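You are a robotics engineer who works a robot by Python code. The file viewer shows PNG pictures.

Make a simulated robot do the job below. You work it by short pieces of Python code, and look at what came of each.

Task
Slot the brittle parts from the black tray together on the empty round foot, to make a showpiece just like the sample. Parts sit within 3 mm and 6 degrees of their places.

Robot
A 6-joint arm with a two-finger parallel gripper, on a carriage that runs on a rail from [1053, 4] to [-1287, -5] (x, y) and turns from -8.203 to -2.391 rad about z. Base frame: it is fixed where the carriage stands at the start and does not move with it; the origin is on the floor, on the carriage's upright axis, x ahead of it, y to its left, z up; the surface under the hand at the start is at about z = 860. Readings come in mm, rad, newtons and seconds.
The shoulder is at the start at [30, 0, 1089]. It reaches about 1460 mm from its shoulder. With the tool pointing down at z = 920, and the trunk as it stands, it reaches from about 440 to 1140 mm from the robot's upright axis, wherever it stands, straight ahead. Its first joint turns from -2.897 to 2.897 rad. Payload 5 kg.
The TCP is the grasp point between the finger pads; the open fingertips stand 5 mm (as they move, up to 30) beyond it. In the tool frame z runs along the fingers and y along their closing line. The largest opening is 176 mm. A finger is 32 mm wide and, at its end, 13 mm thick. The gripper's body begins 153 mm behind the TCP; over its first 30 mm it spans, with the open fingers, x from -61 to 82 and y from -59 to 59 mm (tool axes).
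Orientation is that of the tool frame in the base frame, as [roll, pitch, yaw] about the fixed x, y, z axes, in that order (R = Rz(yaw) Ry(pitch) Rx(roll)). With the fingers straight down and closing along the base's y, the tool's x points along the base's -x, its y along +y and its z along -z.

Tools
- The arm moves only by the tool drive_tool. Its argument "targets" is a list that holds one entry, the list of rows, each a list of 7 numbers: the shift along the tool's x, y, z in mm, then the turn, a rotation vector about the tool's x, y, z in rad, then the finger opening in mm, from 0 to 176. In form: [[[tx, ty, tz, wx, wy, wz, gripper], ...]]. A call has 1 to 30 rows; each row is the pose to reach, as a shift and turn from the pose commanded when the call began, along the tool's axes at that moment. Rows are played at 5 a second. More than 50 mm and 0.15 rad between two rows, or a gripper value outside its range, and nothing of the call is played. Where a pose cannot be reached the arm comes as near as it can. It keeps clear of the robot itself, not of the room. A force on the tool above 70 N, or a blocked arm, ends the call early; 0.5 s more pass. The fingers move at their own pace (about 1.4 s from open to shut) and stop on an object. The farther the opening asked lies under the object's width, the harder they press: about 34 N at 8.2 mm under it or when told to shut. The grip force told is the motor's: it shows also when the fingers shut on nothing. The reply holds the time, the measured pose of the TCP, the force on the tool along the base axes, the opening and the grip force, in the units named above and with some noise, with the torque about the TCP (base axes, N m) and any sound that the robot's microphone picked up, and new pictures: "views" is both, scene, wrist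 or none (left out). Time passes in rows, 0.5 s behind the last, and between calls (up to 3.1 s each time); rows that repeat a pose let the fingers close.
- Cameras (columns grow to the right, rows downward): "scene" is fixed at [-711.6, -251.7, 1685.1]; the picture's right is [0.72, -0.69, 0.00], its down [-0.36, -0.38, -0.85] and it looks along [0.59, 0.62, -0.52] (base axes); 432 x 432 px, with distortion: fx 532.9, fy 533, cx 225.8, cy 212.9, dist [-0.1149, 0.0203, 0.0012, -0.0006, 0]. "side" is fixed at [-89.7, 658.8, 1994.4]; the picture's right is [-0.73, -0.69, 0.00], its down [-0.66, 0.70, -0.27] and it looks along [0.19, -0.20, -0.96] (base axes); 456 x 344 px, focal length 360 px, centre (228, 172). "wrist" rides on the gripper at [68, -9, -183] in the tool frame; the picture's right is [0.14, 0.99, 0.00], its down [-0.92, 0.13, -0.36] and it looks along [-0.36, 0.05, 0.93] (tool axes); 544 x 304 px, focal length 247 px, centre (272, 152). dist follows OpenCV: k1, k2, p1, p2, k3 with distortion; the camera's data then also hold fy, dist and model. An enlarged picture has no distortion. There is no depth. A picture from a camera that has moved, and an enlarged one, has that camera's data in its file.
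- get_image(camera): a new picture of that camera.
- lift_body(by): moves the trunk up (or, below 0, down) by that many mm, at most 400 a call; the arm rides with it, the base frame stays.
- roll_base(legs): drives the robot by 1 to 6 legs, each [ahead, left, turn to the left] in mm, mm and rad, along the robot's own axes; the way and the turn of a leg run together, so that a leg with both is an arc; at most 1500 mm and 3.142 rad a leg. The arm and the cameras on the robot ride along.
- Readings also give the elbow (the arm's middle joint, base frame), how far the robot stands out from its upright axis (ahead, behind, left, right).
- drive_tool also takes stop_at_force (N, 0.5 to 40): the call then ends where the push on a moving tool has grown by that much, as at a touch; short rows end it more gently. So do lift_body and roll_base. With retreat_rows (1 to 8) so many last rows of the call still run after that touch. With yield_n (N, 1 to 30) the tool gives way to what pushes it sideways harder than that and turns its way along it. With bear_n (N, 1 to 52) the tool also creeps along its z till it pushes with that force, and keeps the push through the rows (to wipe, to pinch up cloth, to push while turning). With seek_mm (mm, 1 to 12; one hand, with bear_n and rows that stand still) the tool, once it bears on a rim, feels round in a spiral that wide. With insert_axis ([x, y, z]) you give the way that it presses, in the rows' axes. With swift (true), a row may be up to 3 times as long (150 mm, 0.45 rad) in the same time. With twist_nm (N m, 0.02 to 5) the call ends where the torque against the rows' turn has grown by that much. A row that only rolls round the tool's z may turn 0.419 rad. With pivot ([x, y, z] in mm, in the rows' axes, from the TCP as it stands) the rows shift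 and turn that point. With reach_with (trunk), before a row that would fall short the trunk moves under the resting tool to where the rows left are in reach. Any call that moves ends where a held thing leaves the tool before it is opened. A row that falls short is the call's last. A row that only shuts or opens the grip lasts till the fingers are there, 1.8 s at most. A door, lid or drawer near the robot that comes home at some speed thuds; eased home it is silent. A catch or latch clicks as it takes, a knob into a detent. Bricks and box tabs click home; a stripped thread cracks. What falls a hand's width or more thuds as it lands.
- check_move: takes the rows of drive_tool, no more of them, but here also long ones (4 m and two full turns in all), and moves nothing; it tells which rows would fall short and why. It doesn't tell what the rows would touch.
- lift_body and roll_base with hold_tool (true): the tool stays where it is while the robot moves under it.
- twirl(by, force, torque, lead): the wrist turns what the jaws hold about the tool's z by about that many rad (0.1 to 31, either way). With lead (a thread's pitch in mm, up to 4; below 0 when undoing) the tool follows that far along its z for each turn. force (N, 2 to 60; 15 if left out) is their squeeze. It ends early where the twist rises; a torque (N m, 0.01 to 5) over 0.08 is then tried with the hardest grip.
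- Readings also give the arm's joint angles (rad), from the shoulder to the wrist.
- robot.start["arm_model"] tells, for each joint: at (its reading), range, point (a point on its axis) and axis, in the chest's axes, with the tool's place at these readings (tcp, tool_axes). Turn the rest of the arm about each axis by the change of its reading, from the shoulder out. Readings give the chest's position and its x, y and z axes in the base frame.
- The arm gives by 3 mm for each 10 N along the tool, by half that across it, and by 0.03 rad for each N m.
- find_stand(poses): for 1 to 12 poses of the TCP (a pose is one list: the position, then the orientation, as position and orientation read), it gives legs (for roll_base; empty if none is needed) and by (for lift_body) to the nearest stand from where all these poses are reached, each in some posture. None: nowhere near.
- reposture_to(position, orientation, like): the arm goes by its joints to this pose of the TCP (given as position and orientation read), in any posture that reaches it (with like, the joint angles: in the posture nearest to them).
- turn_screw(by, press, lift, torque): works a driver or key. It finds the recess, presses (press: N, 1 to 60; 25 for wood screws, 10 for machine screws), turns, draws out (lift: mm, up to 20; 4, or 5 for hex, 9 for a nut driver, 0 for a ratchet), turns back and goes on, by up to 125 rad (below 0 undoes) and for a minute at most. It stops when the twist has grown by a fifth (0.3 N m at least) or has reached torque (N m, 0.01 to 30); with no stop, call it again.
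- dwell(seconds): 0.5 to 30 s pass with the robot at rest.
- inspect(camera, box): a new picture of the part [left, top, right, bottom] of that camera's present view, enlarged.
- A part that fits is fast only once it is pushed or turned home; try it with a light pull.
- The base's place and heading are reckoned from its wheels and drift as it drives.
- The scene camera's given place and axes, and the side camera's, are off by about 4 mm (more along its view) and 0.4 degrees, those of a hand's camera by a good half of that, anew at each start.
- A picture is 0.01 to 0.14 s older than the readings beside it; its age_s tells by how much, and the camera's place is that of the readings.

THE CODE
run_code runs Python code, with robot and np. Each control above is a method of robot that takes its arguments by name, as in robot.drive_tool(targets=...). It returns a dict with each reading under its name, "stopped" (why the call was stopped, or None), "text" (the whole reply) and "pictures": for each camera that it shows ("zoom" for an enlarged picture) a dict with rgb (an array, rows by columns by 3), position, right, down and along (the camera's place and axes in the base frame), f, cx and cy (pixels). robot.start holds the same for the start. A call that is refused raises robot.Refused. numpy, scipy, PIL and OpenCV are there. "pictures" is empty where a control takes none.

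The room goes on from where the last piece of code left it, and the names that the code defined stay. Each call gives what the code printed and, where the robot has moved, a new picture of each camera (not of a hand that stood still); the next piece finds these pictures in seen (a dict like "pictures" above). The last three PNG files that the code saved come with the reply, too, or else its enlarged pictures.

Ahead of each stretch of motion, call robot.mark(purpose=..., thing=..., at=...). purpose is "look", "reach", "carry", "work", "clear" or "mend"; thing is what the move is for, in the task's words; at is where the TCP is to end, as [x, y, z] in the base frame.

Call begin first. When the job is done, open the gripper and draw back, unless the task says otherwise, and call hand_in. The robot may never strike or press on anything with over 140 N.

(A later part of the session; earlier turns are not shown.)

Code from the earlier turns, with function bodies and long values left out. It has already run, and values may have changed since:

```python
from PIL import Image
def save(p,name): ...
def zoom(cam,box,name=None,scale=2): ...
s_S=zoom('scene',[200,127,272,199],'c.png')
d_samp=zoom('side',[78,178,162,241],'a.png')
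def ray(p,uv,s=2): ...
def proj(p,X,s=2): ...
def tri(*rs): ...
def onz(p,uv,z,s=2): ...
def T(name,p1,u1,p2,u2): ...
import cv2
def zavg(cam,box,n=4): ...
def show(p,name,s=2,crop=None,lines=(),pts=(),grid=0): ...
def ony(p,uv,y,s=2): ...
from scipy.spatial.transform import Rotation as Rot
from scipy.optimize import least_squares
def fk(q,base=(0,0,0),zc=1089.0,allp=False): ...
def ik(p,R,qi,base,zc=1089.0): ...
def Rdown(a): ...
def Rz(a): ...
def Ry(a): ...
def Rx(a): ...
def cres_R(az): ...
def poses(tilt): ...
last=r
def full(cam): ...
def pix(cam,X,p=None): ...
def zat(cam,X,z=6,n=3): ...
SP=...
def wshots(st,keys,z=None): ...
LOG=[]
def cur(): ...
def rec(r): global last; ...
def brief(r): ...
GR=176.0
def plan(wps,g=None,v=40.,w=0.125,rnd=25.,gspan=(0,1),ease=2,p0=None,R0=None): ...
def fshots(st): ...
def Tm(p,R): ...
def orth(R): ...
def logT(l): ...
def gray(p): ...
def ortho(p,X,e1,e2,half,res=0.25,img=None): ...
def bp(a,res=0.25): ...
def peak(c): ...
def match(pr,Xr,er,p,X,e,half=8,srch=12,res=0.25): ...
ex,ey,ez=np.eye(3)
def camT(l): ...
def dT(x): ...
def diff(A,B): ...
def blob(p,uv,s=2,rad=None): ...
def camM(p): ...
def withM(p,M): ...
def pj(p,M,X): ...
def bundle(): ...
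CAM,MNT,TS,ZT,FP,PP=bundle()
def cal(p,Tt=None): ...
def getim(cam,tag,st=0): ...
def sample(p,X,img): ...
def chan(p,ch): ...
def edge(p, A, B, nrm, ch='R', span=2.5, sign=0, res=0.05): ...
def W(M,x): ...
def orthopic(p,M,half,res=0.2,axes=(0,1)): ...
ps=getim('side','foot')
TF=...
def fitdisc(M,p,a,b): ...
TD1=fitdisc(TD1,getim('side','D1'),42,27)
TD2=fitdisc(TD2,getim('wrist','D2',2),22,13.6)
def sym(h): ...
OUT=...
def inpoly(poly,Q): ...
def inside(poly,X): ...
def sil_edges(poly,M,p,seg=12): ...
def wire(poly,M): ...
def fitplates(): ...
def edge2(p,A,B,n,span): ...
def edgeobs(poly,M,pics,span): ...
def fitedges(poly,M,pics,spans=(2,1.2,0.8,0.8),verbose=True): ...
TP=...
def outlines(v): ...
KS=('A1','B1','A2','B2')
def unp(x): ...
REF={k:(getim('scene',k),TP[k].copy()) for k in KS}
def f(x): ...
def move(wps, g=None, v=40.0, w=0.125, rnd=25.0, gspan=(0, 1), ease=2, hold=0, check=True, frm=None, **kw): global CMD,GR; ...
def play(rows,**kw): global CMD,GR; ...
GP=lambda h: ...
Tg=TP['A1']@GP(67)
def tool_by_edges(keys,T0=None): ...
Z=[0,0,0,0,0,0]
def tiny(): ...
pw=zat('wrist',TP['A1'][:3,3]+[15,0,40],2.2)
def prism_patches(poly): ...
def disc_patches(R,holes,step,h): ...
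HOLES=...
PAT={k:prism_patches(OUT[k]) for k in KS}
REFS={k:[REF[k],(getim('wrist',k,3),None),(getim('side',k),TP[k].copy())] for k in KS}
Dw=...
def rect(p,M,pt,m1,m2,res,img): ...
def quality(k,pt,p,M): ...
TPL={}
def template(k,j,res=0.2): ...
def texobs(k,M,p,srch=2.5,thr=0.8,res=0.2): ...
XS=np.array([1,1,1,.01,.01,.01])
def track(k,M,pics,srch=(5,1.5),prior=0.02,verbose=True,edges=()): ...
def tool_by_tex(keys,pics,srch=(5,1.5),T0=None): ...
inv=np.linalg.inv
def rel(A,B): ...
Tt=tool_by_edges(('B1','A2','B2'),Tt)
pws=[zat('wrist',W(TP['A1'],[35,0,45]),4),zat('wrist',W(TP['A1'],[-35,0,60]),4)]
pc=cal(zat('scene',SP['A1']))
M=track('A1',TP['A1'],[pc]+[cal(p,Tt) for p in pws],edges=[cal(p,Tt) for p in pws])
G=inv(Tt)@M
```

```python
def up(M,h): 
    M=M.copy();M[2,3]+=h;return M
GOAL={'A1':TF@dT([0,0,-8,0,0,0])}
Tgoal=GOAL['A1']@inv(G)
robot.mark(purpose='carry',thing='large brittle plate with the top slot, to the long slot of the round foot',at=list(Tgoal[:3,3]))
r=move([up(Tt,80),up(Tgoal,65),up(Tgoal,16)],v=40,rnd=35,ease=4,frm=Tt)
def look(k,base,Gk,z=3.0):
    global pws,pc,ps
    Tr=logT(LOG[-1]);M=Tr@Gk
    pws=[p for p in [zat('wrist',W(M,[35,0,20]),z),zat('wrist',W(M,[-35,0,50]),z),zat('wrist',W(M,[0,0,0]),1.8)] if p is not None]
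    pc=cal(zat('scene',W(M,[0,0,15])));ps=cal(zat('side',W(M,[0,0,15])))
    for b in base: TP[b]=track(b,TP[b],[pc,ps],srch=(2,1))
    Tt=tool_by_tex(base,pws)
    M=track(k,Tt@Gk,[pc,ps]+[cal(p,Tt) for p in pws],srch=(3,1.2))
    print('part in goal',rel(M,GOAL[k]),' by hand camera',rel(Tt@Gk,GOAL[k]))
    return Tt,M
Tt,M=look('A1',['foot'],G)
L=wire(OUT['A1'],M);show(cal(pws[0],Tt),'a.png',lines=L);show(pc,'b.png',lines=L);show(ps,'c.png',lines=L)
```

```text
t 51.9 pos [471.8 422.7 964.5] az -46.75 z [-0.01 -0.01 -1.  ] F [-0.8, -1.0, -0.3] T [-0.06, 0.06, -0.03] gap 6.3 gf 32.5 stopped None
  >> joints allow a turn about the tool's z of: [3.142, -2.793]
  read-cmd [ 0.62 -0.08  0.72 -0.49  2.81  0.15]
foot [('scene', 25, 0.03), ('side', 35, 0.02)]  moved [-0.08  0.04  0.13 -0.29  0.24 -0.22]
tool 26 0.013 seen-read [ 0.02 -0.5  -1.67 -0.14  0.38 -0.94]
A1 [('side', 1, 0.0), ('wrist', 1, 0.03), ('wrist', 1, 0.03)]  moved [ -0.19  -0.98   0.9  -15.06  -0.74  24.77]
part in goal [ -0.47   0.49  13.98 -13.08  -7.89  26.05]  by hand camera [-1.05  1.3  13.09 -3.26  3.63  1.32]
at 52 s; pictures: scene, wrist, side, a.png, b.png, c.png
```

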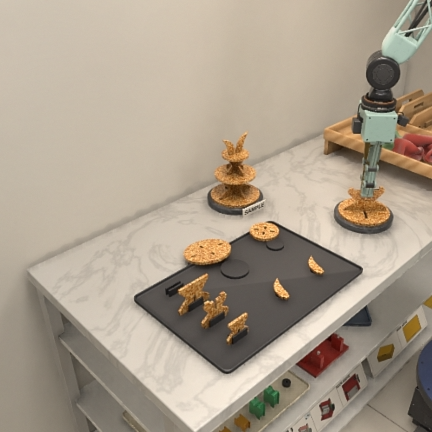

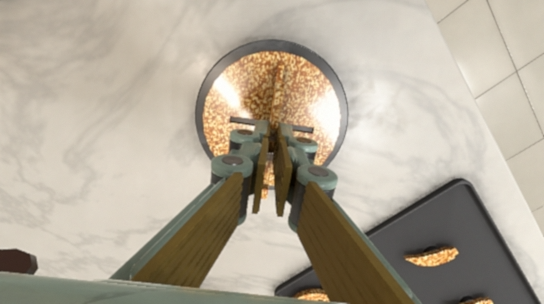

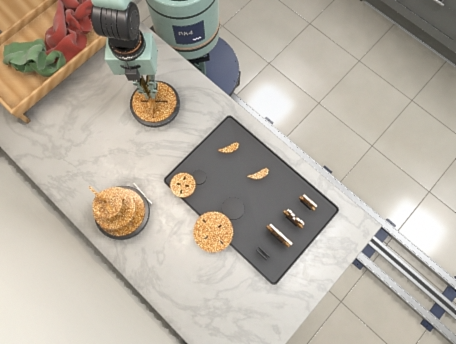

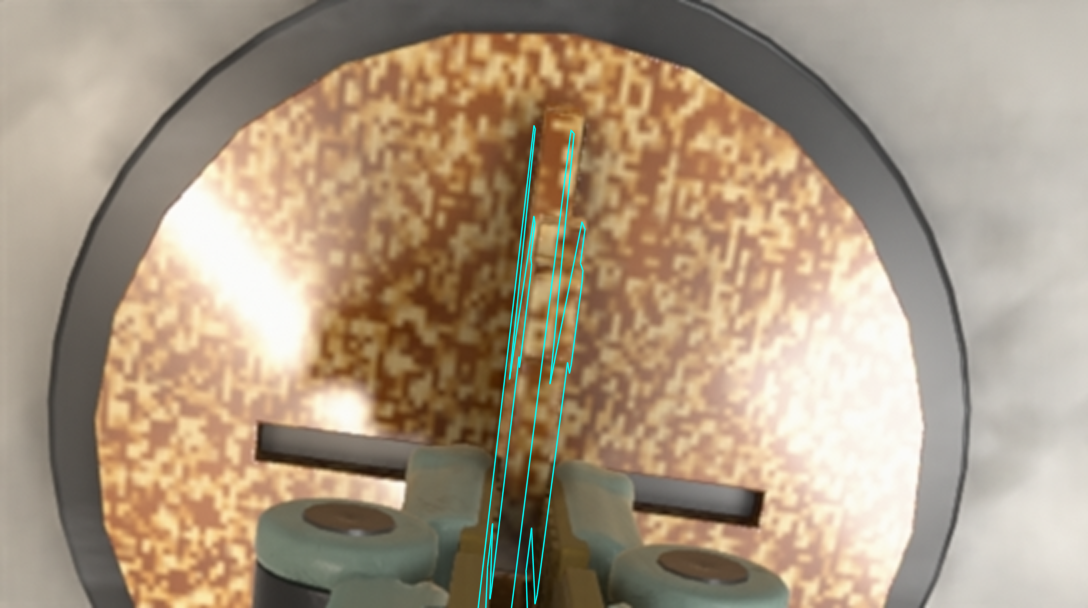

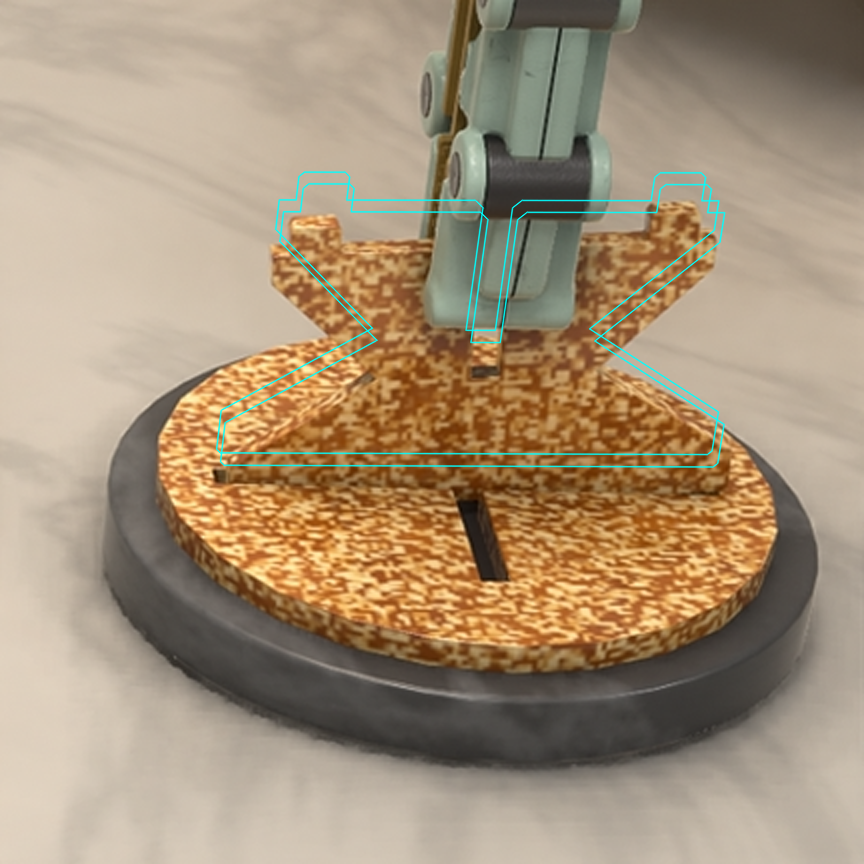

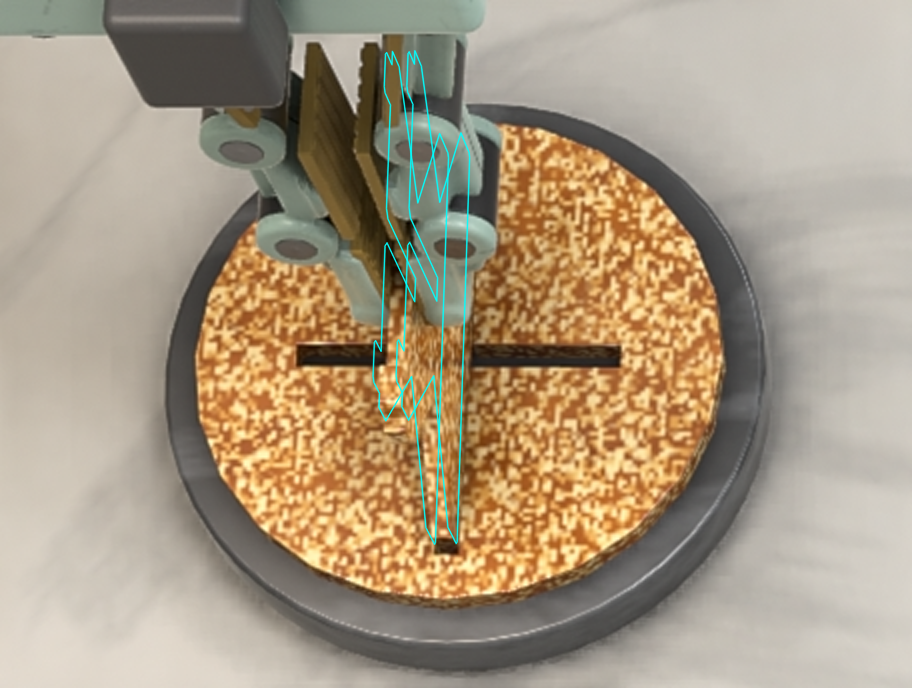

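```python
M=track('A1',Tt@G@dT([2,0,-9,0,-0.03,0]),[pc,ps]+[cal(p,Tt) for p in pws],srch=(6,3,1.2,1.2))
print('part in goal',rel(M,GOAL['A1']),'slip',rel(M,Tt@G))
print('corners',W(inv(GOAL['A1'])@M,[[60,0,0],[-60,0,0]]))
L=wire(OUT['A1'],M);show(cal(zat('wrist',W(M,[25,0,30]),4.5),Tt),'a.png');show(pc,'b.png',lines=L);show(cal(zat('side',W(M,[0,0,50]),8)),'c.png')
print(last['text'])
```

```text
A1 [('scene', 35, 0.07), ('side', 7, 0.1), ('wrist', 1, 0.07), ('wrist', 3, 0.32), ('wrist', 4, 0.21)]  moved [  0.88  -2.11   0.18 -40.28 -17.31   4.05]
part in goal [  3.05   0.47   4.26 -18.14 -67.59   5.55] slip [  4.13  -0.8   -8.82 -14.94 -71.22   4.09]
corners [[ 62.91   0.84   8.3 ]
 [-56.81   0.1    0.21]]
clock: 51.9
position: [471.8, 422.7, 964.5]
orientation: [3.127, 0.0, -0.816]
force: [-0.8, -1.0, -0.3]
ft_torque: [-0.06, 0.06, -0.03]
finger_gap: 6.3
grasp_force: 32.5
joint angles: [0.363, 0.304, 0.0, 2.365, 0.03, 0.476, -0.187]
elbow: [615.8, 215.6, 1694.5]
joints allow a turn about the tool's z of: [3.142, -2.793]
trunk travel left (down, up): [-56.0, 294.0]
robot x, y, heading: [774.9, 6.4, 2.53]
stands out: [1948.0, 492.0, 1434.0, 404.0]
chest position: [774.4, 2.1, 1089.1]
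chest axes: [[-0.8181, 0.5751, -0.0001], [-0.5751, -0.8181, 0.0], [0.0, 0.0001, 1.0]]
at 52 s; pictures: a.png, b.png, c.png
```

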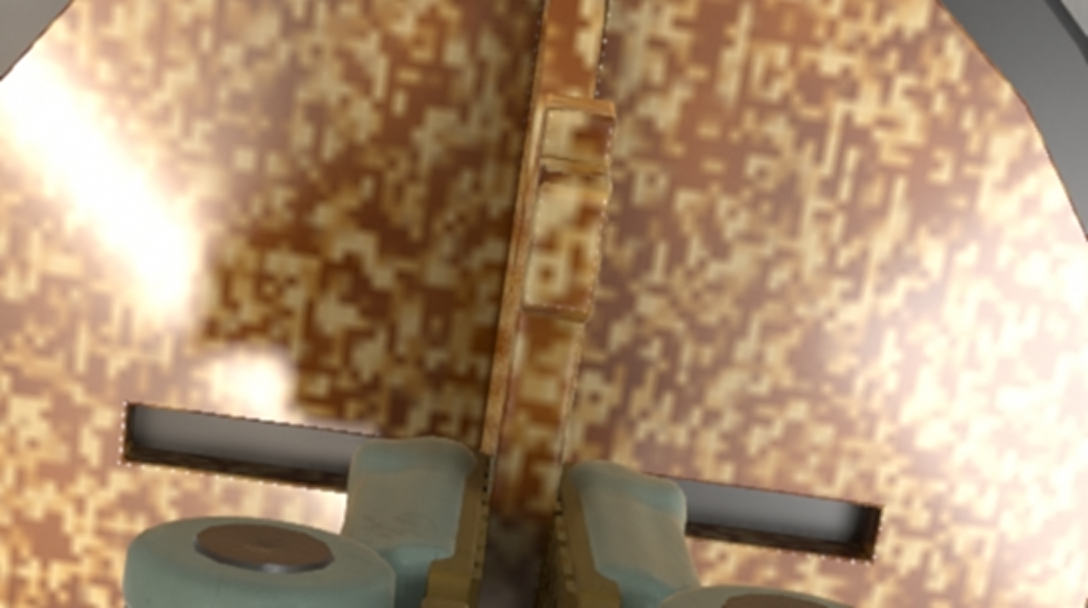

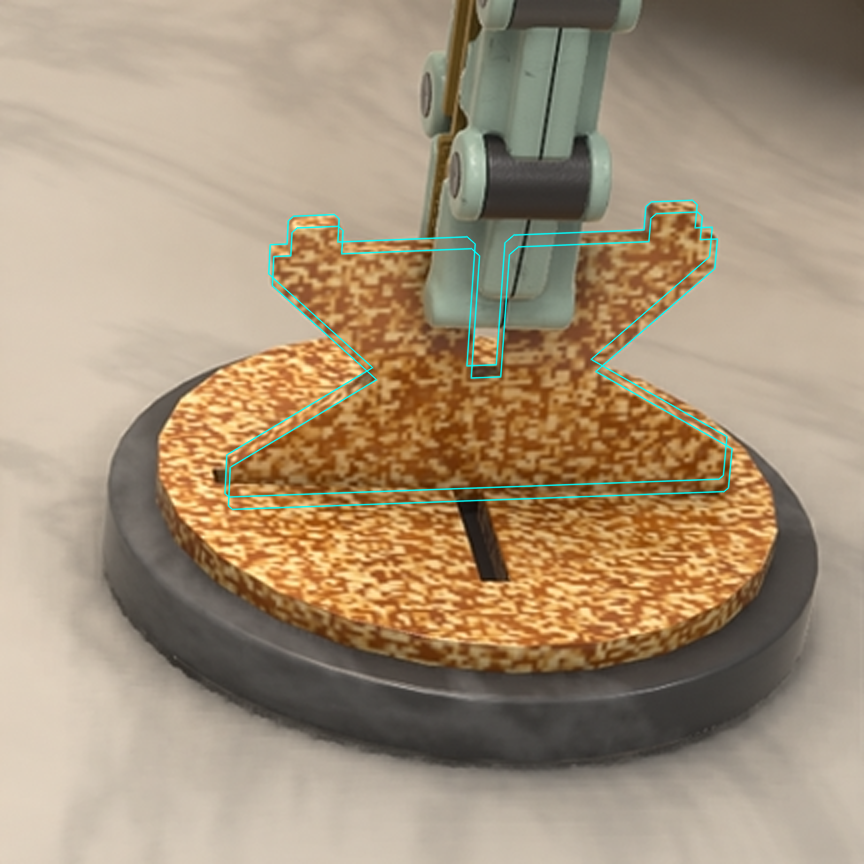

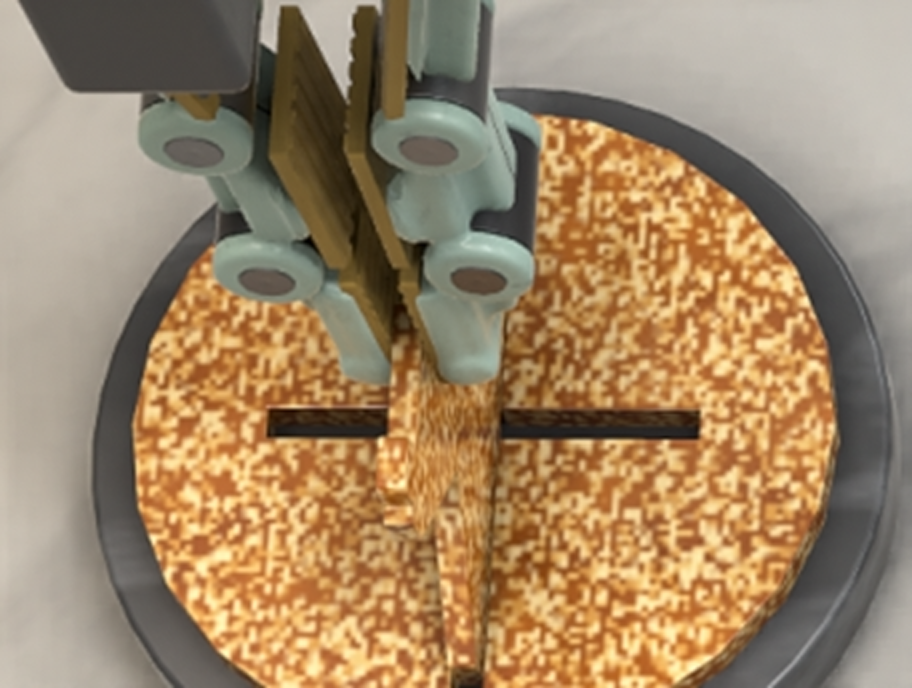

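```python
G=inv(Tt)@M
M1=GOAL['A1']@dT([0.2,0,4.9,0,-0.066,0])
robot.mark(purpose='mend',thing='large brittle plate with the top slot, slid along the slot',at=list((M1@inv(G))[:3,3]))
r=move([M1@inv(G)],v=1.5,w=0.01,ease=0,frm=Tt,stop_at_force=6)
Tt,M=look('A1',['foot'],G);print('slip',rel(M,Tt@G));print('corners',W(inv(GOAL['A1'])@M,[[60,0,0],[-60,0,0]]))
L=wire(OUT['A1'],M);show(pc,'b.png',lines=L)
```

```text
t 52.9 pos [469.2 424.5 964.9] az -46.75 z [ 0.  0. -1.] F [-0.3, -0.4, -0.7] T [0.02, 0.02, 0.0] gap 6.3 gf 32.3 stopped None
  >> joints allow a turn about the tool's z of: [3.142, -2.793]
  read-cmd [ 1.26  1.02  0.47 -3.91  1.15  5.08]
foot [('scene', 25, 0.02), ('side', 35, 0.02)]  moved [-0.01  0.01  0.03  0.14 -0.03  0.11]
tool 29 0.018 seen-read [-0.58 -0.89 -1.02  0.98 -1.82 -2.4 ]
A1 [('scene', 35, 0.04), ('side', 3, 0.12), ('wrist', 1, 0.17), ('wrist', 3, 0.26), ('wrist', 4, 0.2)]  moved [ 0.45 -0.83  0.   -0.66  3.32  0.15]
part in goal [  0.96   0.39   5.3   -1.52 -68.52   3.68]  by hand camera [  0.04   0.63   5.3    1.35 -70.32   3.43]
slip [ 0.92 -0.24 -0.06 -2.85  1.8   0.35]
corners [[ 60.82   0.61   9.41]
 [-58.9    0.16   1.19]]
at 53 s; pictures: scene, wrist, side, b.png
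```

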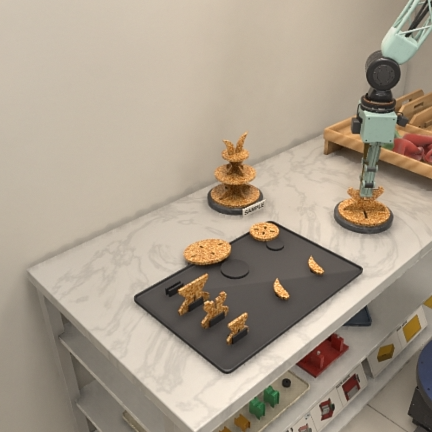

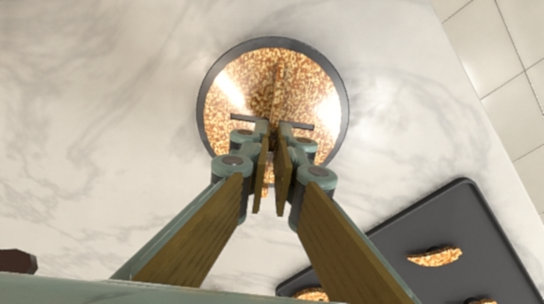

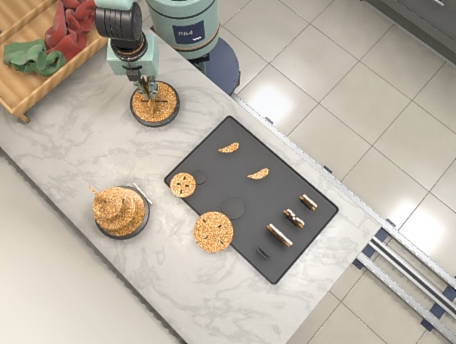

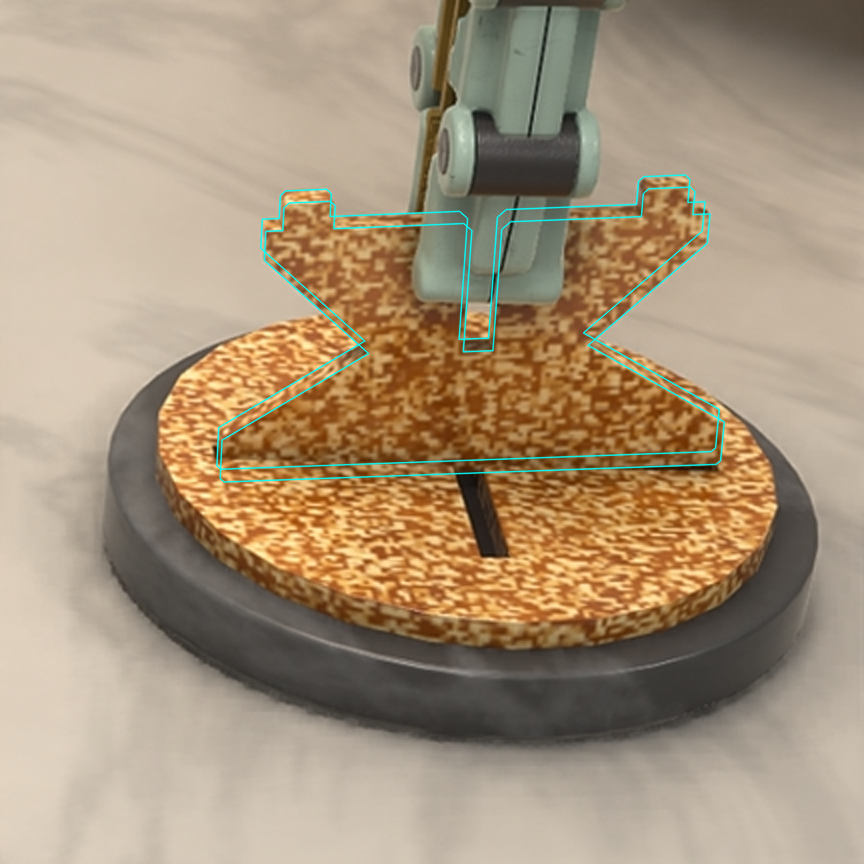

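```python
for k in ('B1','A2','B2','D1','D2'):
    track(k,TP[k],[cal(zat('scene',SP[k])),cal(zat('side',SP[k]))],srch=(4,1))
show(zat('scene',[-130,541,875],9),'a.png')
show(zat('wrist',W(Tt,[10,0,15]),6),'b.png')
show(cal(zat('wrist',W(M,[45,0,20]),6),Tt),'c.png',lines=wire(OUT['A1'],M))
```

```text
B1 [('scene', 41, 0.01), ('side', 14, 0.1)]  moved [-0.06 -0.07  0.07 -0.03  0.26 -0.2 ]
A2 [('scene', 20, 0.02), ('side', 14, 0.09)]  moved [-0.01 -0.03  0.02  0.2  -0.12 -0.9 ]
B2 [('scene', 14, 0.03), ('side', 8, 0.06)]  moved [ 0.06 -0.02 -0.01  0.24 -0.81 -2.5 ]
D1 [('scene', 48, 0.01), ('side', 48, 0.01)]  moved [-0.    0.    0.   -0.08  0.22 -0.12]
D2 [('scene', 64, 0.04), ('side', 64, 0.04)]  moved [-0.05  0.03  0.08 -0.61  0.59 -0.06]
at 53 s; pictures: a.png, b.png, c.png
```

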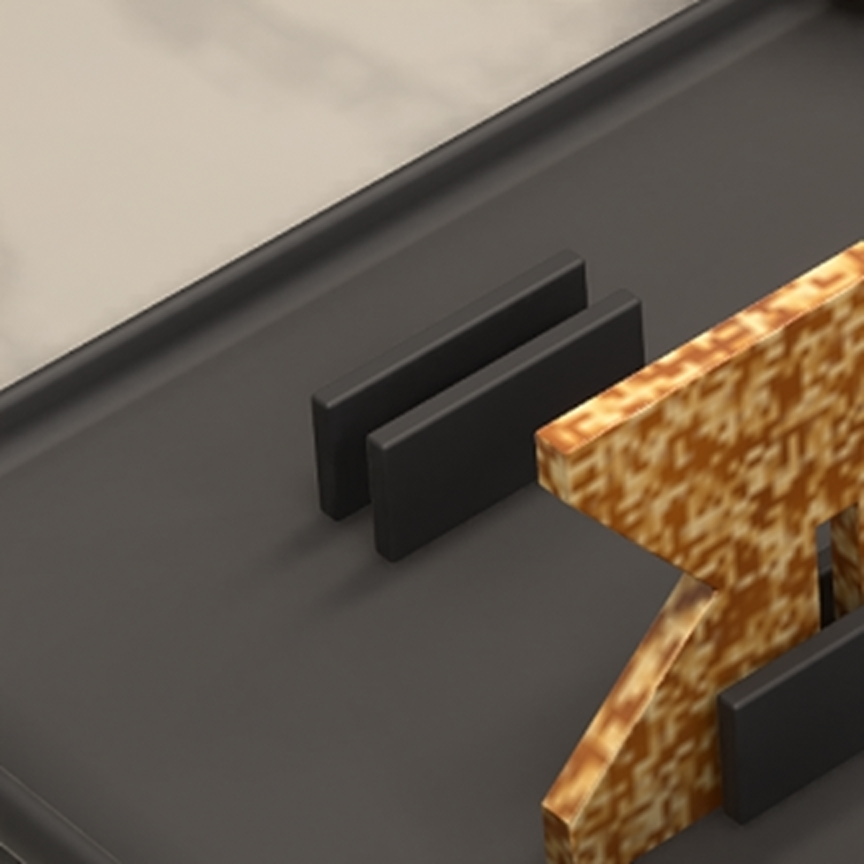

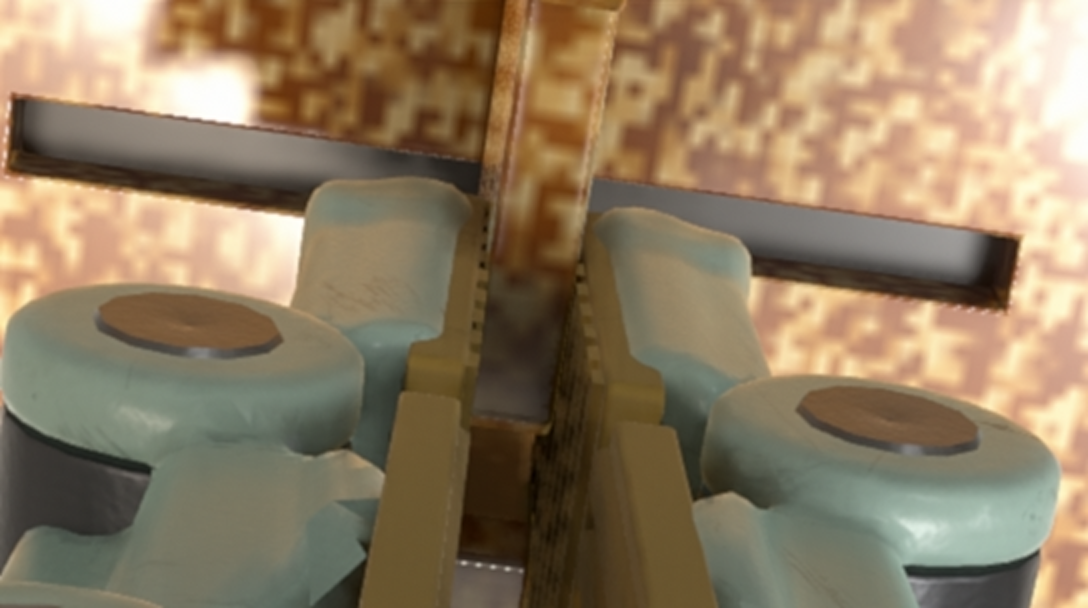

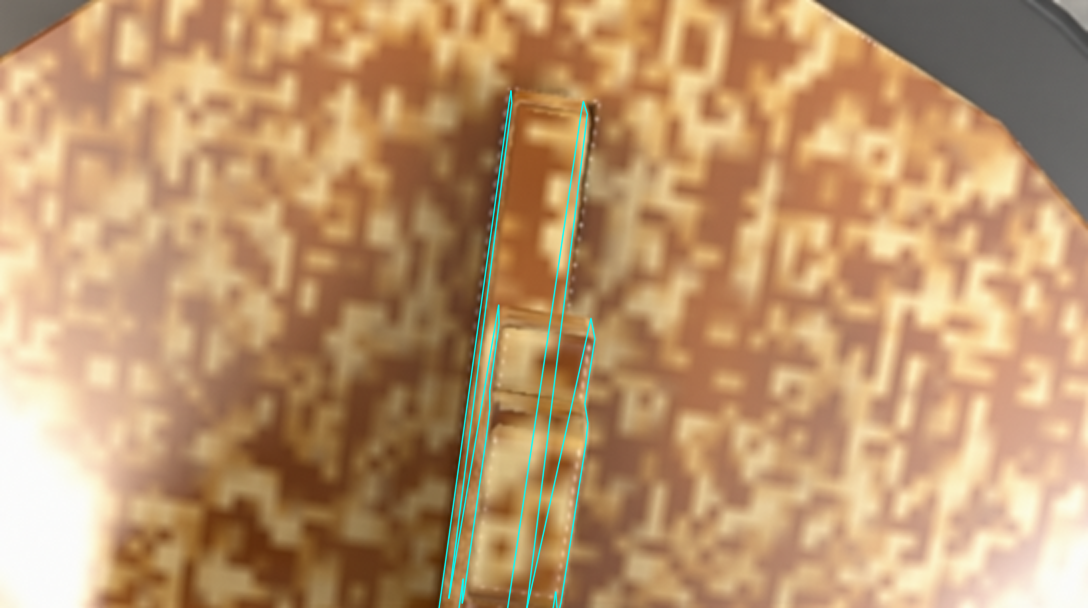

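```python
G=inv(Tt)@M
M1=GOAL['A1']@dT([0.0,0,5.0,0,-0.062,0]);M2=GOAL['A1']@dT([-0.1,0,0.6,0,0,0])
robot.mark(purpose='carry',thing='large brittle plate with the top slot, into the long slot',at=list((M2@inv(G))[:3,3]))
r=move([M1@inv(G),M2@inv(G)],v=1.0,w=0.012,ease=0,rnd=0,frm=Tt,stop_at_force=5)
Tt,M=look('A1',['foot'],G);print('slip',rel(M,Tt@G));print('corners',W(inv(GOAL['A1'])@M,[[60,0,0],[-60,0,0]]))
L=wire(OUT['A1'],M);show(pc,'b.png',lines=L)
```

```text
t 55.0 pos [471.9 419.8 959.6] az -47.04 z [-0.04  0.06 -1.  ] F [2.2, -2.7, 11.9] T [0.06, 0.04, 0.05] gap 6.3 gf 32.3 stopped None
  >> joints allow a turn about the tool's z of: [3.142, -2.793]
  read-cmd [ 1.4  -0.21 -0.21  0.86 -6.22  3.27]
foot [('scene', 25, 0.03), ('side', 35, 0.02)]  moved [ 0.01 -0.   -0.01 -0.08  0.06 -0.07]
tool 37 0.015 seen-read [-0.53 -0.04 -0.25 -0.76  1.4  -0.24]
A1 [('scene', 34, 0.04), ('side', 3, 0.2), ('wrist', 1, 0.26), ('wrist', 3, 0.2), ('wrist', 3, 0.15)]  moved [-0.   -0.1  -0.19 -0.83  0.16  0.42]
part in goal [ 0.42  0.2   0.49  4.43 -1.11  0.79]  by hand camera [ 0.34  0.27  0.68  5.11 -0.61  0.36]
slip [ 0.08 -0.07 -0.19 -0.68 -0.49  0.43]
corners [[ 60.42   0.24   0.56]
 [-59.58   0.15   0.42]]
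at 55 s; pictures: scene, wrist, side, b.png
```

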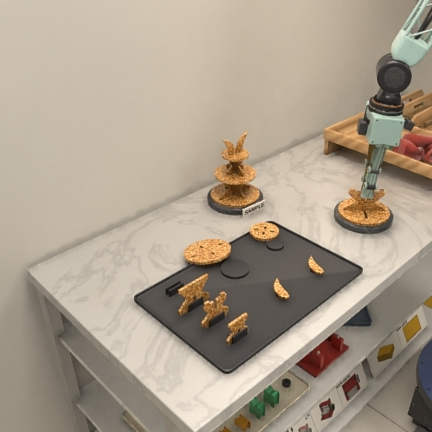

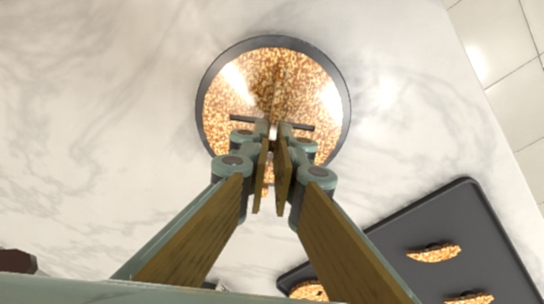

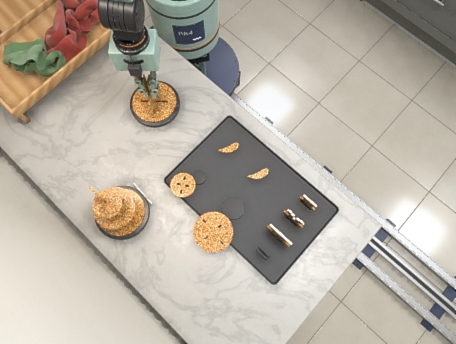

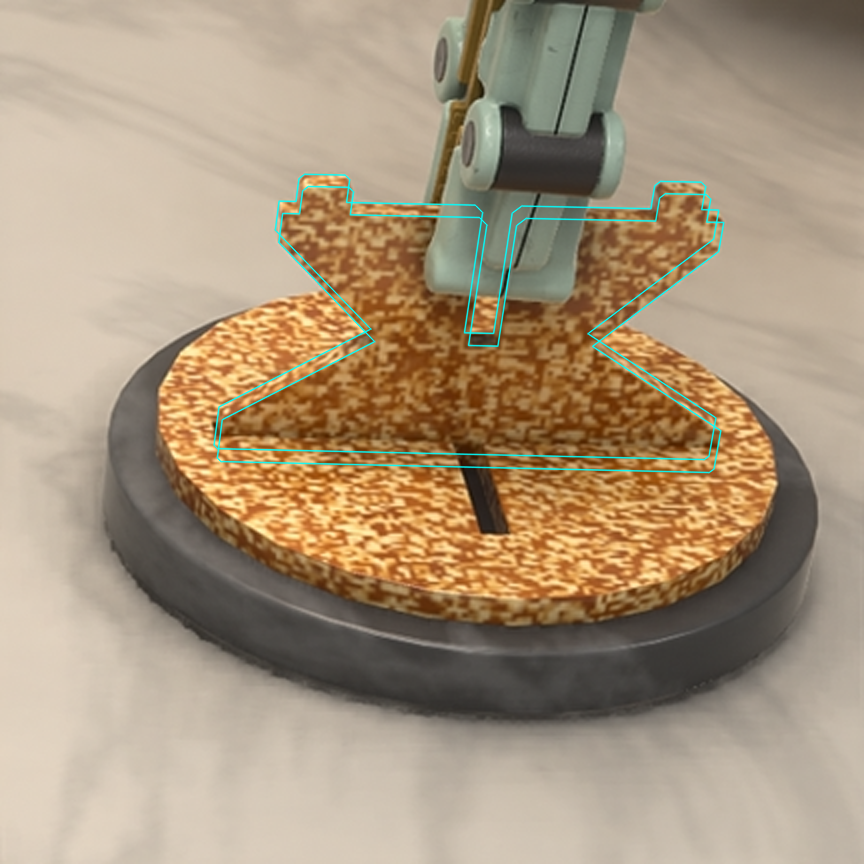

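```python
sps=[cal(zat('scene',[272,750,930])),cal(zat('scene',[272,750,1010])),cal(zat('side',[272,750,965]))]
Xa,_=tri(ray(cal(dict(s_S,cam='scene')),(290,600)),ray(cal(dict(d_samp,cam='side')),(488,437)));Xb,_=tri(ray(cal(dict(s_S,cam='scene')),(483,347)),ray(cal(dict(d_samp,cam='side')),(386,222)))
print(Xa,Xb)
SM={}
for k,z,angs in (('foot',888.7,(0,180)),('D1',958.7,(0,180)),('D2',1020.7,(90,270)),('A1',880.7,(0,180)),('B1',880.7,(90,270)),('A2',958.7,(90,270)),('B2',958.7,(0,180))):
    best=None
    for a in angs:
      for da in (-6,-3,0):
        M_=Tm([Xa[0]+42,Xa[1]-2.5,z],Rz(a+da));n=sum(len(texobs(k,M_,p,5)) for p in sps)
        if best is None or n>best[0]: best=(n,M_)
    if best[0]>2:
        SM[k]=track(k,best[1],sps,srch=(5,2,1));print('   ',SM[k][:3,3],Rot.from_matrix(SM[k][:3,:3]).as_euler('xyz',degrees=True))
print(TP['foot'][:3,3],M[:3,3]);tiny()
```

```text
[231.75 753.23 958.28] [ 271.76  728.14 1021.3 ]
foot [('scene', 27, 0.02), ('scene', 8, 0.03), ('side', 6, 0.03)]  moved [-0.42 -0.3  -0.01 -0.55  0.45 35.43]
    [273.33 750.43 888.69] [  0.03  -0.02 176.03]
D1 [('scene', 21, 0.04), ('scene', 21, 0.05), ('side', 16, 0.08)]  moved [-0.36 -0.41  0.25 -0.08  0.29 34.25]
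    [273.39 750.33 958.95] [-0.01  0.02 -4.04]
D2 [('scene', 30, 0.1), ('scene', 30, 0.07), ('side', 43, 0.11)]  moved [ -0.4   -0.37   0.49  -1.02  -0.48 -18.79]
    [ 273.35  750.37 1021.19] [  0.03  -0.06 -94.08]
A1 [('scene', 14, 0.05), ('scene', 9, 0.04), ('side', 2, 0.06)]  moved [-0.35 -0.35  0.13  0.75  0.45 36.42]
    [273.4  750.38 880.83] [ 0.04  0.03 -3.91]
A2 [('scene', 4, 0.14), ('scene', 4, 0.13), ('side', 1, 0.01)]  moved [-0.52 -0.32  0.5   1.46  7.88 41.39]
    [273.23 750.41 959.2 ] [ 0.46 -0.05 86.37]
[470.3  421.1  888.77] [470.81 420.89 881.11]
at 55 s; pictures: t.png
```

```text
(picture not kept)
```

```python
robot.mark(purpose='clear',thing='large brittle plate with the top slot',at=list(up(Tt,60)[:3,3]))
def release(Tt,g1,wps,g2,v=35,**kw):
    global GR
    GR=g1
    rows=[Z+[g1]]+plan([(M[:3,3],M[:3,:3]) for M in wps],g2,v,0.125,kw.pop('rnd',25),kw.pop('gspan',(0,1)),kw.pop('ease',2),Tt[:3,3],Tt[:3,:3])
    c=robot.check_move(targets=[rows]);assert 'every row is in reach' in c['text'],c['text']
    return play(rows,**kw)
r=release(Tt,30,[up(Tt,60)],30)
Tg=TP['B1']@GP(67)
robot.mark(purpose='reach',thing='large brittle plate with the bottom slot',at=list(Tg[:3,3]))
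r=move([up(Tg,85),up(Tg,45)],v=45,rnd=40,ease=3)
pc=cal(zat('scene',W(GOAL['A1'],[0,0,30])));ps=cal(zat('side',W(GOAL['A1'],[0,0,30])))
TP['A1']=track('A1',M,[pc,ps],srch=(3,1));print(rel(TP['A1'],GOAL['A1']))
Tt=tool_by_edges(('B1','A2','B2'));print('target-seen',diff(Tg,Tt));show(pc,'a.png')
```

```text
t 57.3 pos [ 473.1  420.3 1020. ] az -47.10 z [-0.04  0.06 -1.  ] F [-0.6, 0.0, -0.1] T [0.01, 0.07, 0.04] gap 29.5 gf 0.1 stopped None
  >> joints allow a turn about the tool's z of: [3.142, -2.793]
  read-cmd [ 2.31  0.28  0.19  1.76 -1.31  2.47]
t 61.4 pos [-129.4  470.9  977.3] az 0.57 z [ 0. -0. -1.] F [0.3, 0.7, -0.5] T [0.03, -0.03, 0.0] gap 29.5 gf 0.1 stopped None
  >> joints allow a turn about the tool's z of: [3.491, -2.443]
  read-cmd [ 1.02 -0.75  0.26 -2.59 -0.02  3.39]
A1 [('scene', 40, 0.03), ('side', 7, 0.06)]  moved [ 0.    0.11 -0.32 -1.8   3.52 -2.02]
[ 0.34  0.27  0.17  0.63 -0.01 -1.23]
41 0.075 seen-read [-0.67  0.47  0.08  1.09 -0.52 -1.  ]
target-seen [ -0.35   0.28 -45.34   1.5    0.54  -2.38]
at 61 s; pictures: scene, wrist, side, a.png
```

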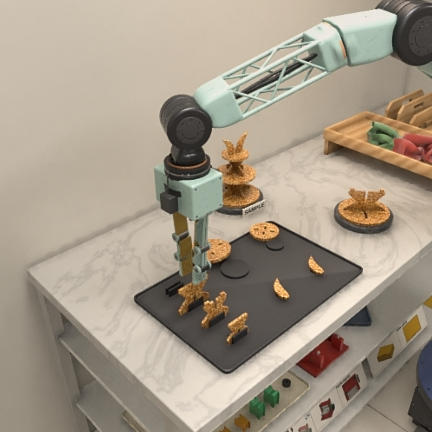

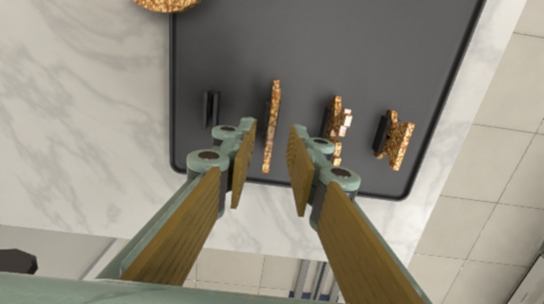

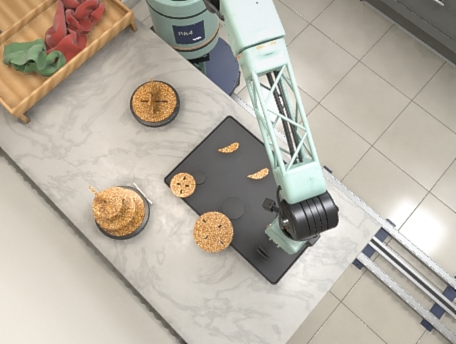

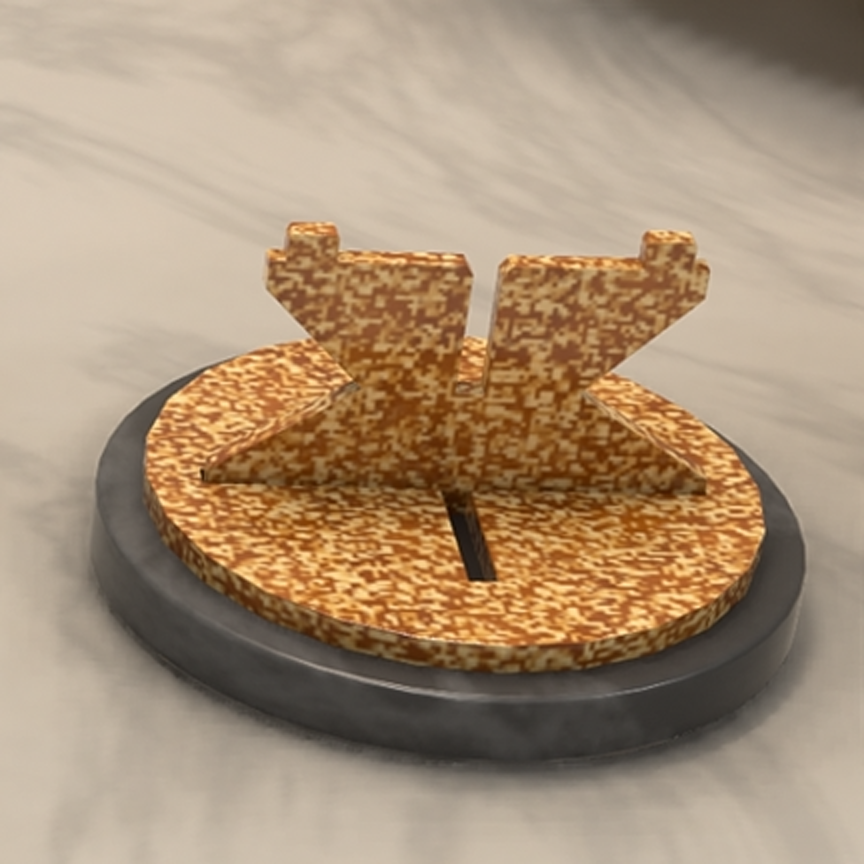

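```python
pics=[zat('wrist',W(TP['B1'],[20,0,45]),4),zat('wrist',W(TP['B1'],[-20,0,60]),4)]
for p in pics: REFS['B1'].append((cal(p,Tt),TP['B1'].copy()))
Tg=TP['B1']@dT([-23,0,0,0,0,0])@GP(67)
robot.mark(purpose='reach',thing='large brittle plate with the bottom slot',at=list(Tg[:3,3]))
r=move([Tg],v=20,frm=Tt)
Tt=tool_by_edges(('B1','A2','B2'));d=diff(Tg,Tt);print('target-seen',d);tiny()
```

```text
t 62.8 pos [-152.3  471.1  933.1] az 0.57 z [ 0. -0. -1.] F [-0.5, -1.4, 0.3] T [0.03, 0.01, -0.01] gap 29.5 gf 0.0 stopped None
  >> joints allow a turn about the tool's z of: [3.491, -2.443]
  read-cmd [ 1.5  -0.81  1.39 -4.09 -0.56  5.77]
48 0.059 seen-read [ 0.03 -0.26 -0.42  1.37  0.63 -2.29]
target-seen [-1.15  0.66 -0.64  1.22 -0.61 -1.09]
at 63 s; pictures: scene, wrist, side, t.png
```

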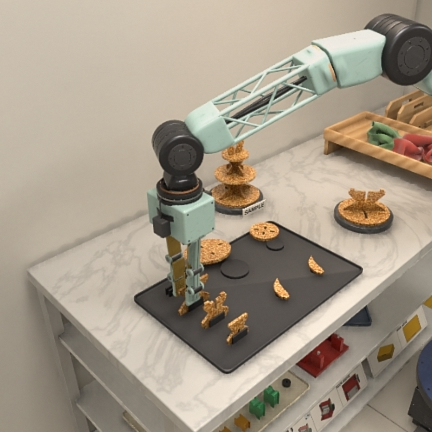

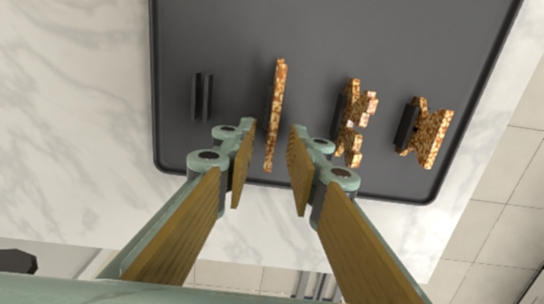

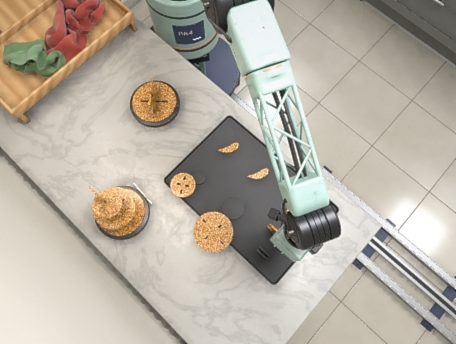

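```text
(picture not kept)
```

```python
for p in [zat('wrist',W(TP['B1'],[25,0,45]),4),zat('wrist',W(TP['B1'],[-15,0,60]),4)]: REFS['B1'].append((cal(p,Tt),TP['B1'].copy()))
dl=list(Tt[:3,:3].T@np.array([-1.2,0.9,0]))+[0,0,0]
r=play([dl+[12],dl+[2.5],dl+[2.5]])
Tt=tool_by_edges(('A2','B2'),Tt)
def inhand(k,M0,Tt,srch=(5,1.5,1)):
    global pws,pc
    pws=[zat('wrist',W(M0,[22,0,35]),4),zat('wrist',W(M0,[-15,0,50]),4)];pc=cal(zat('scene',W(M0,[0,0,35])))
    M=track(k,M0,[pc]+[cal(p,Tt) for p in pws],edges=[cal(p,Tt) for p in pws],srch=srch)
    print('tool in part',rel(Tt,M@GP(0)));return M
M=inhand('B1',TP['B1'],Tt);G=inv(Tt)@M
robot.mark(purpose='carry',thing='large brittle plate with the bottom slot, out of its holder',at=list(up(Tt,30)[:3,3]))
r=move([up(Tt,30)],v=8,ease=2,frm=Tt,stop_at_force=8)
Tt=tool_by_edges(('A2','B2'));M=inhand('B1',Tt@G,Tt,(9,3,1));print('slip',rel(M,Tt@G))
show(pc,'a.png',lines=wire(OUT['B1'],M))
```

```text
t 63.6 pos [-154.5  471.3  931.8] az 0.57 z [ 0. -0. -1.] F [0.3, -0.2, 0.2] T [0.0, -0.04, -0.01] gap 6.1 gf 32.3 stopped None
  >> mean force: [-0.12, 0.08, 0.02]
  >> joints allow a turn about the tool's z of: [3.491, -2.443]
  read-cmd [ 0.49 -1.51  0.09 -4.09 -0.56  5.77]
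38 0.037 seen-read [-2.16  0.66 -0.61 -0.32  0.85 -0.85]
B1 [('scene', 21, 0.04), ('wrist', 3, 0.04), ('wrist', 3, 0.09)] ('edges', 10, np.float64(0.19)) moved [ 0.41  0.18 -0.12  4.32 -1.07 -1.14]
tool in part [-24.35  -0.09 -67.17  -5.84  -2.57  -1.39]
t 65.5 pos [-155.7  470.2  963. ] az 0.57 z [-0. -0. -1.] F [0.5, 0.3, 0.3] T [-0.01, -0.02, 0.02] gap 6.1 gf 32.5 stopped None
  >> joints allow a turn about the tool's z of: [3.491, -2.443]
  read-cmd [-0.68 -2.52  1.29 -4.1   0.44  5.77]
35 0.05 seen-read [ 0.6   0.87 -1.56  0.7   0.37 -3.35]
B1 [('scene', 16, 0.06), ('wrist', 3, 0.07), ('wrist', 3, 0.1)] ('edges', 10, np.float64(0.05)) moved [ 0.14 -0.2   0.26 -3.18 -0.73 -0.36]
tool in part [-24.45  -0.07 -66.93  -2.65  -3.28  -1.75]
slip [ 0.14 -0.2   0.26 -3.19 -0.72 -0.36]
at 66 s; pictures: scene, wrist, side, a.png
```

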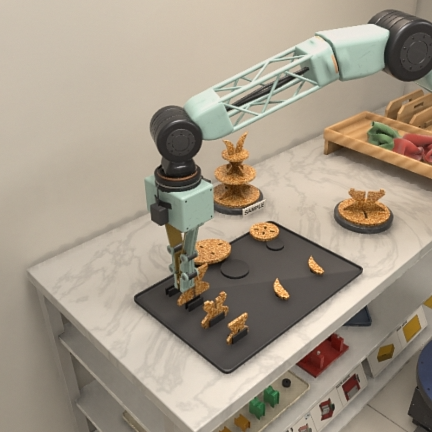

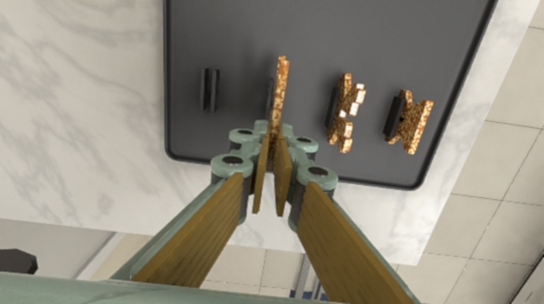

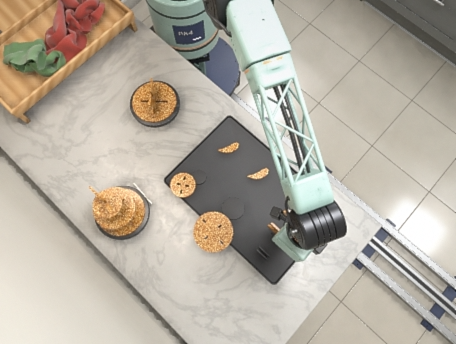

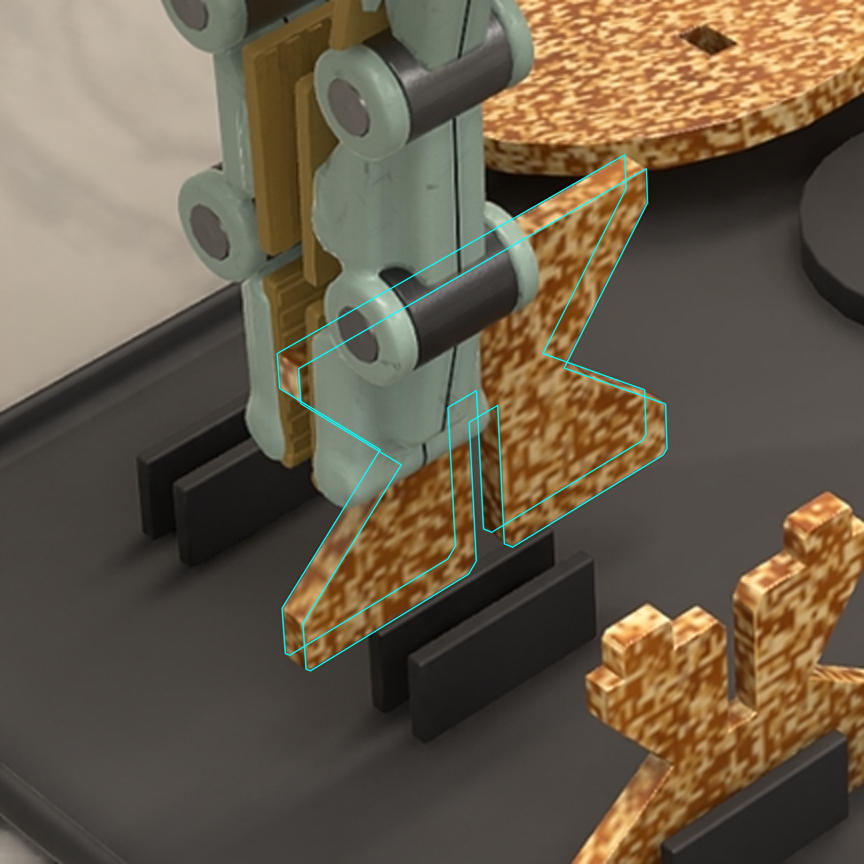

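```python
G=inv(Tt)@M;REFS['B1'].append((pc,M.copy()))
for p in pws: REFS['B1'].append((cal(p,Tt),M.copy()))
TF=TP['foot'].copy()
GOAL['B1']=TF@dT([0.17,0.15,-7.9,0,0,np.pi/2])
Tgoal=GOAL['B1']@inv(G)
robot.mark(purpose='carry',thing='large brittle plate with the bottom slot, across the first plate',at=list(Tgoal[:3,3]))
w1=up(Tt,45);w1[0,3]+=30
r=move([w1,up(Tgoal,118),up(Tgoal,86)],v=38,rnd=35,ease=4,frm=Tt)
def look(k,base,Gk,z=3.0,pts=([25,0,25],[-20,0,50]),srch=(3,1.2),upd=True):
    global pws,pc,ps
    Tr=logT(LOG[-1]);M=Tr@Gk
    pws=[p for p in [zat('wrist',W(M,q),z) for q in pts]+[zat('wrist',W(M,[0,0,0]),1.8)] if p is not None]
    pc=cal(zat('scene',W(M,[0,0,0])));ps=cal(zat('side',W(M,[0,0,0])))
    if upd:
        for b in base: TP[b]=track(b,TP[b],[pc,ps],srch=(2,1),prior=0.1)
    Tt=tool_by_tex(base,pws)
    M=track(k,Tt@Gk,[pc,ps]+[cal(p,Tt) for p in pws],srch=srch,prior=0.05)
    print('part in goal',rel(M,GOAL[k]),' by hand camera',rel(Tt@Gk,GOAL[k]))
    return Tt,M
def shows(k,M,Tt):
    L=wire(OUT[k],M) if k in OUT else []
    show(cal(pws[0],Tt),'a.png',lines=L);show(pc,'b.png',lines=L);show(ps,'c.png',lines=L)
Tt,M=look('B1',['foot','A1'],G,srch=(6,2,1));shows('B1',M,Tt)
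```

```text
t 70.4 pos [ 454.1  402.8 1036. ] az 43.20 z [ 0. -0. -1.] F [-0.2, -1.0, -0.5] T [0.0, 0.02, -0.03] gap 6.1 gf 32.6 stopped None
  >> joints allow a turn about the tool's z of: [4.538, -1.222]
  read-cmd [ 1.59 -1.55  1.65 -0.83 -0.41  1.55]
foot [('scene', 25, 0.02), ('side', 34, 0.02)]  moved [-0.03  0.01  0.06 -0.05  0.19 -0.04]
A1 [('scene', 39, 0.03), ('side', 3, 0.04)]  moved [0.   0.04 0.04 0.32 0.11 0.89]
tool 80 0.021 seen-read [-0.04  0.12 -1.33 -1.87  1.66 -0.76]
B1 [('scene', 3, 0.05), ('side', 14, 0.14), ('wrist', 3, 0.09), ('wrist', 2, 0.09), ('wrist', 4, 0.05)]  moved [-0.11 -0.12  0.08 -1.25  1.71  2.98]
part in goal [-0.19 -2.05 86.94  1.07  1.95  1.33]  by hand camera [-0.03 -2.04 86.86  0.81 -0.15 -1.64]
at 70 s; pictures: scene, wrist, side, a.png, b.png, c.png
```

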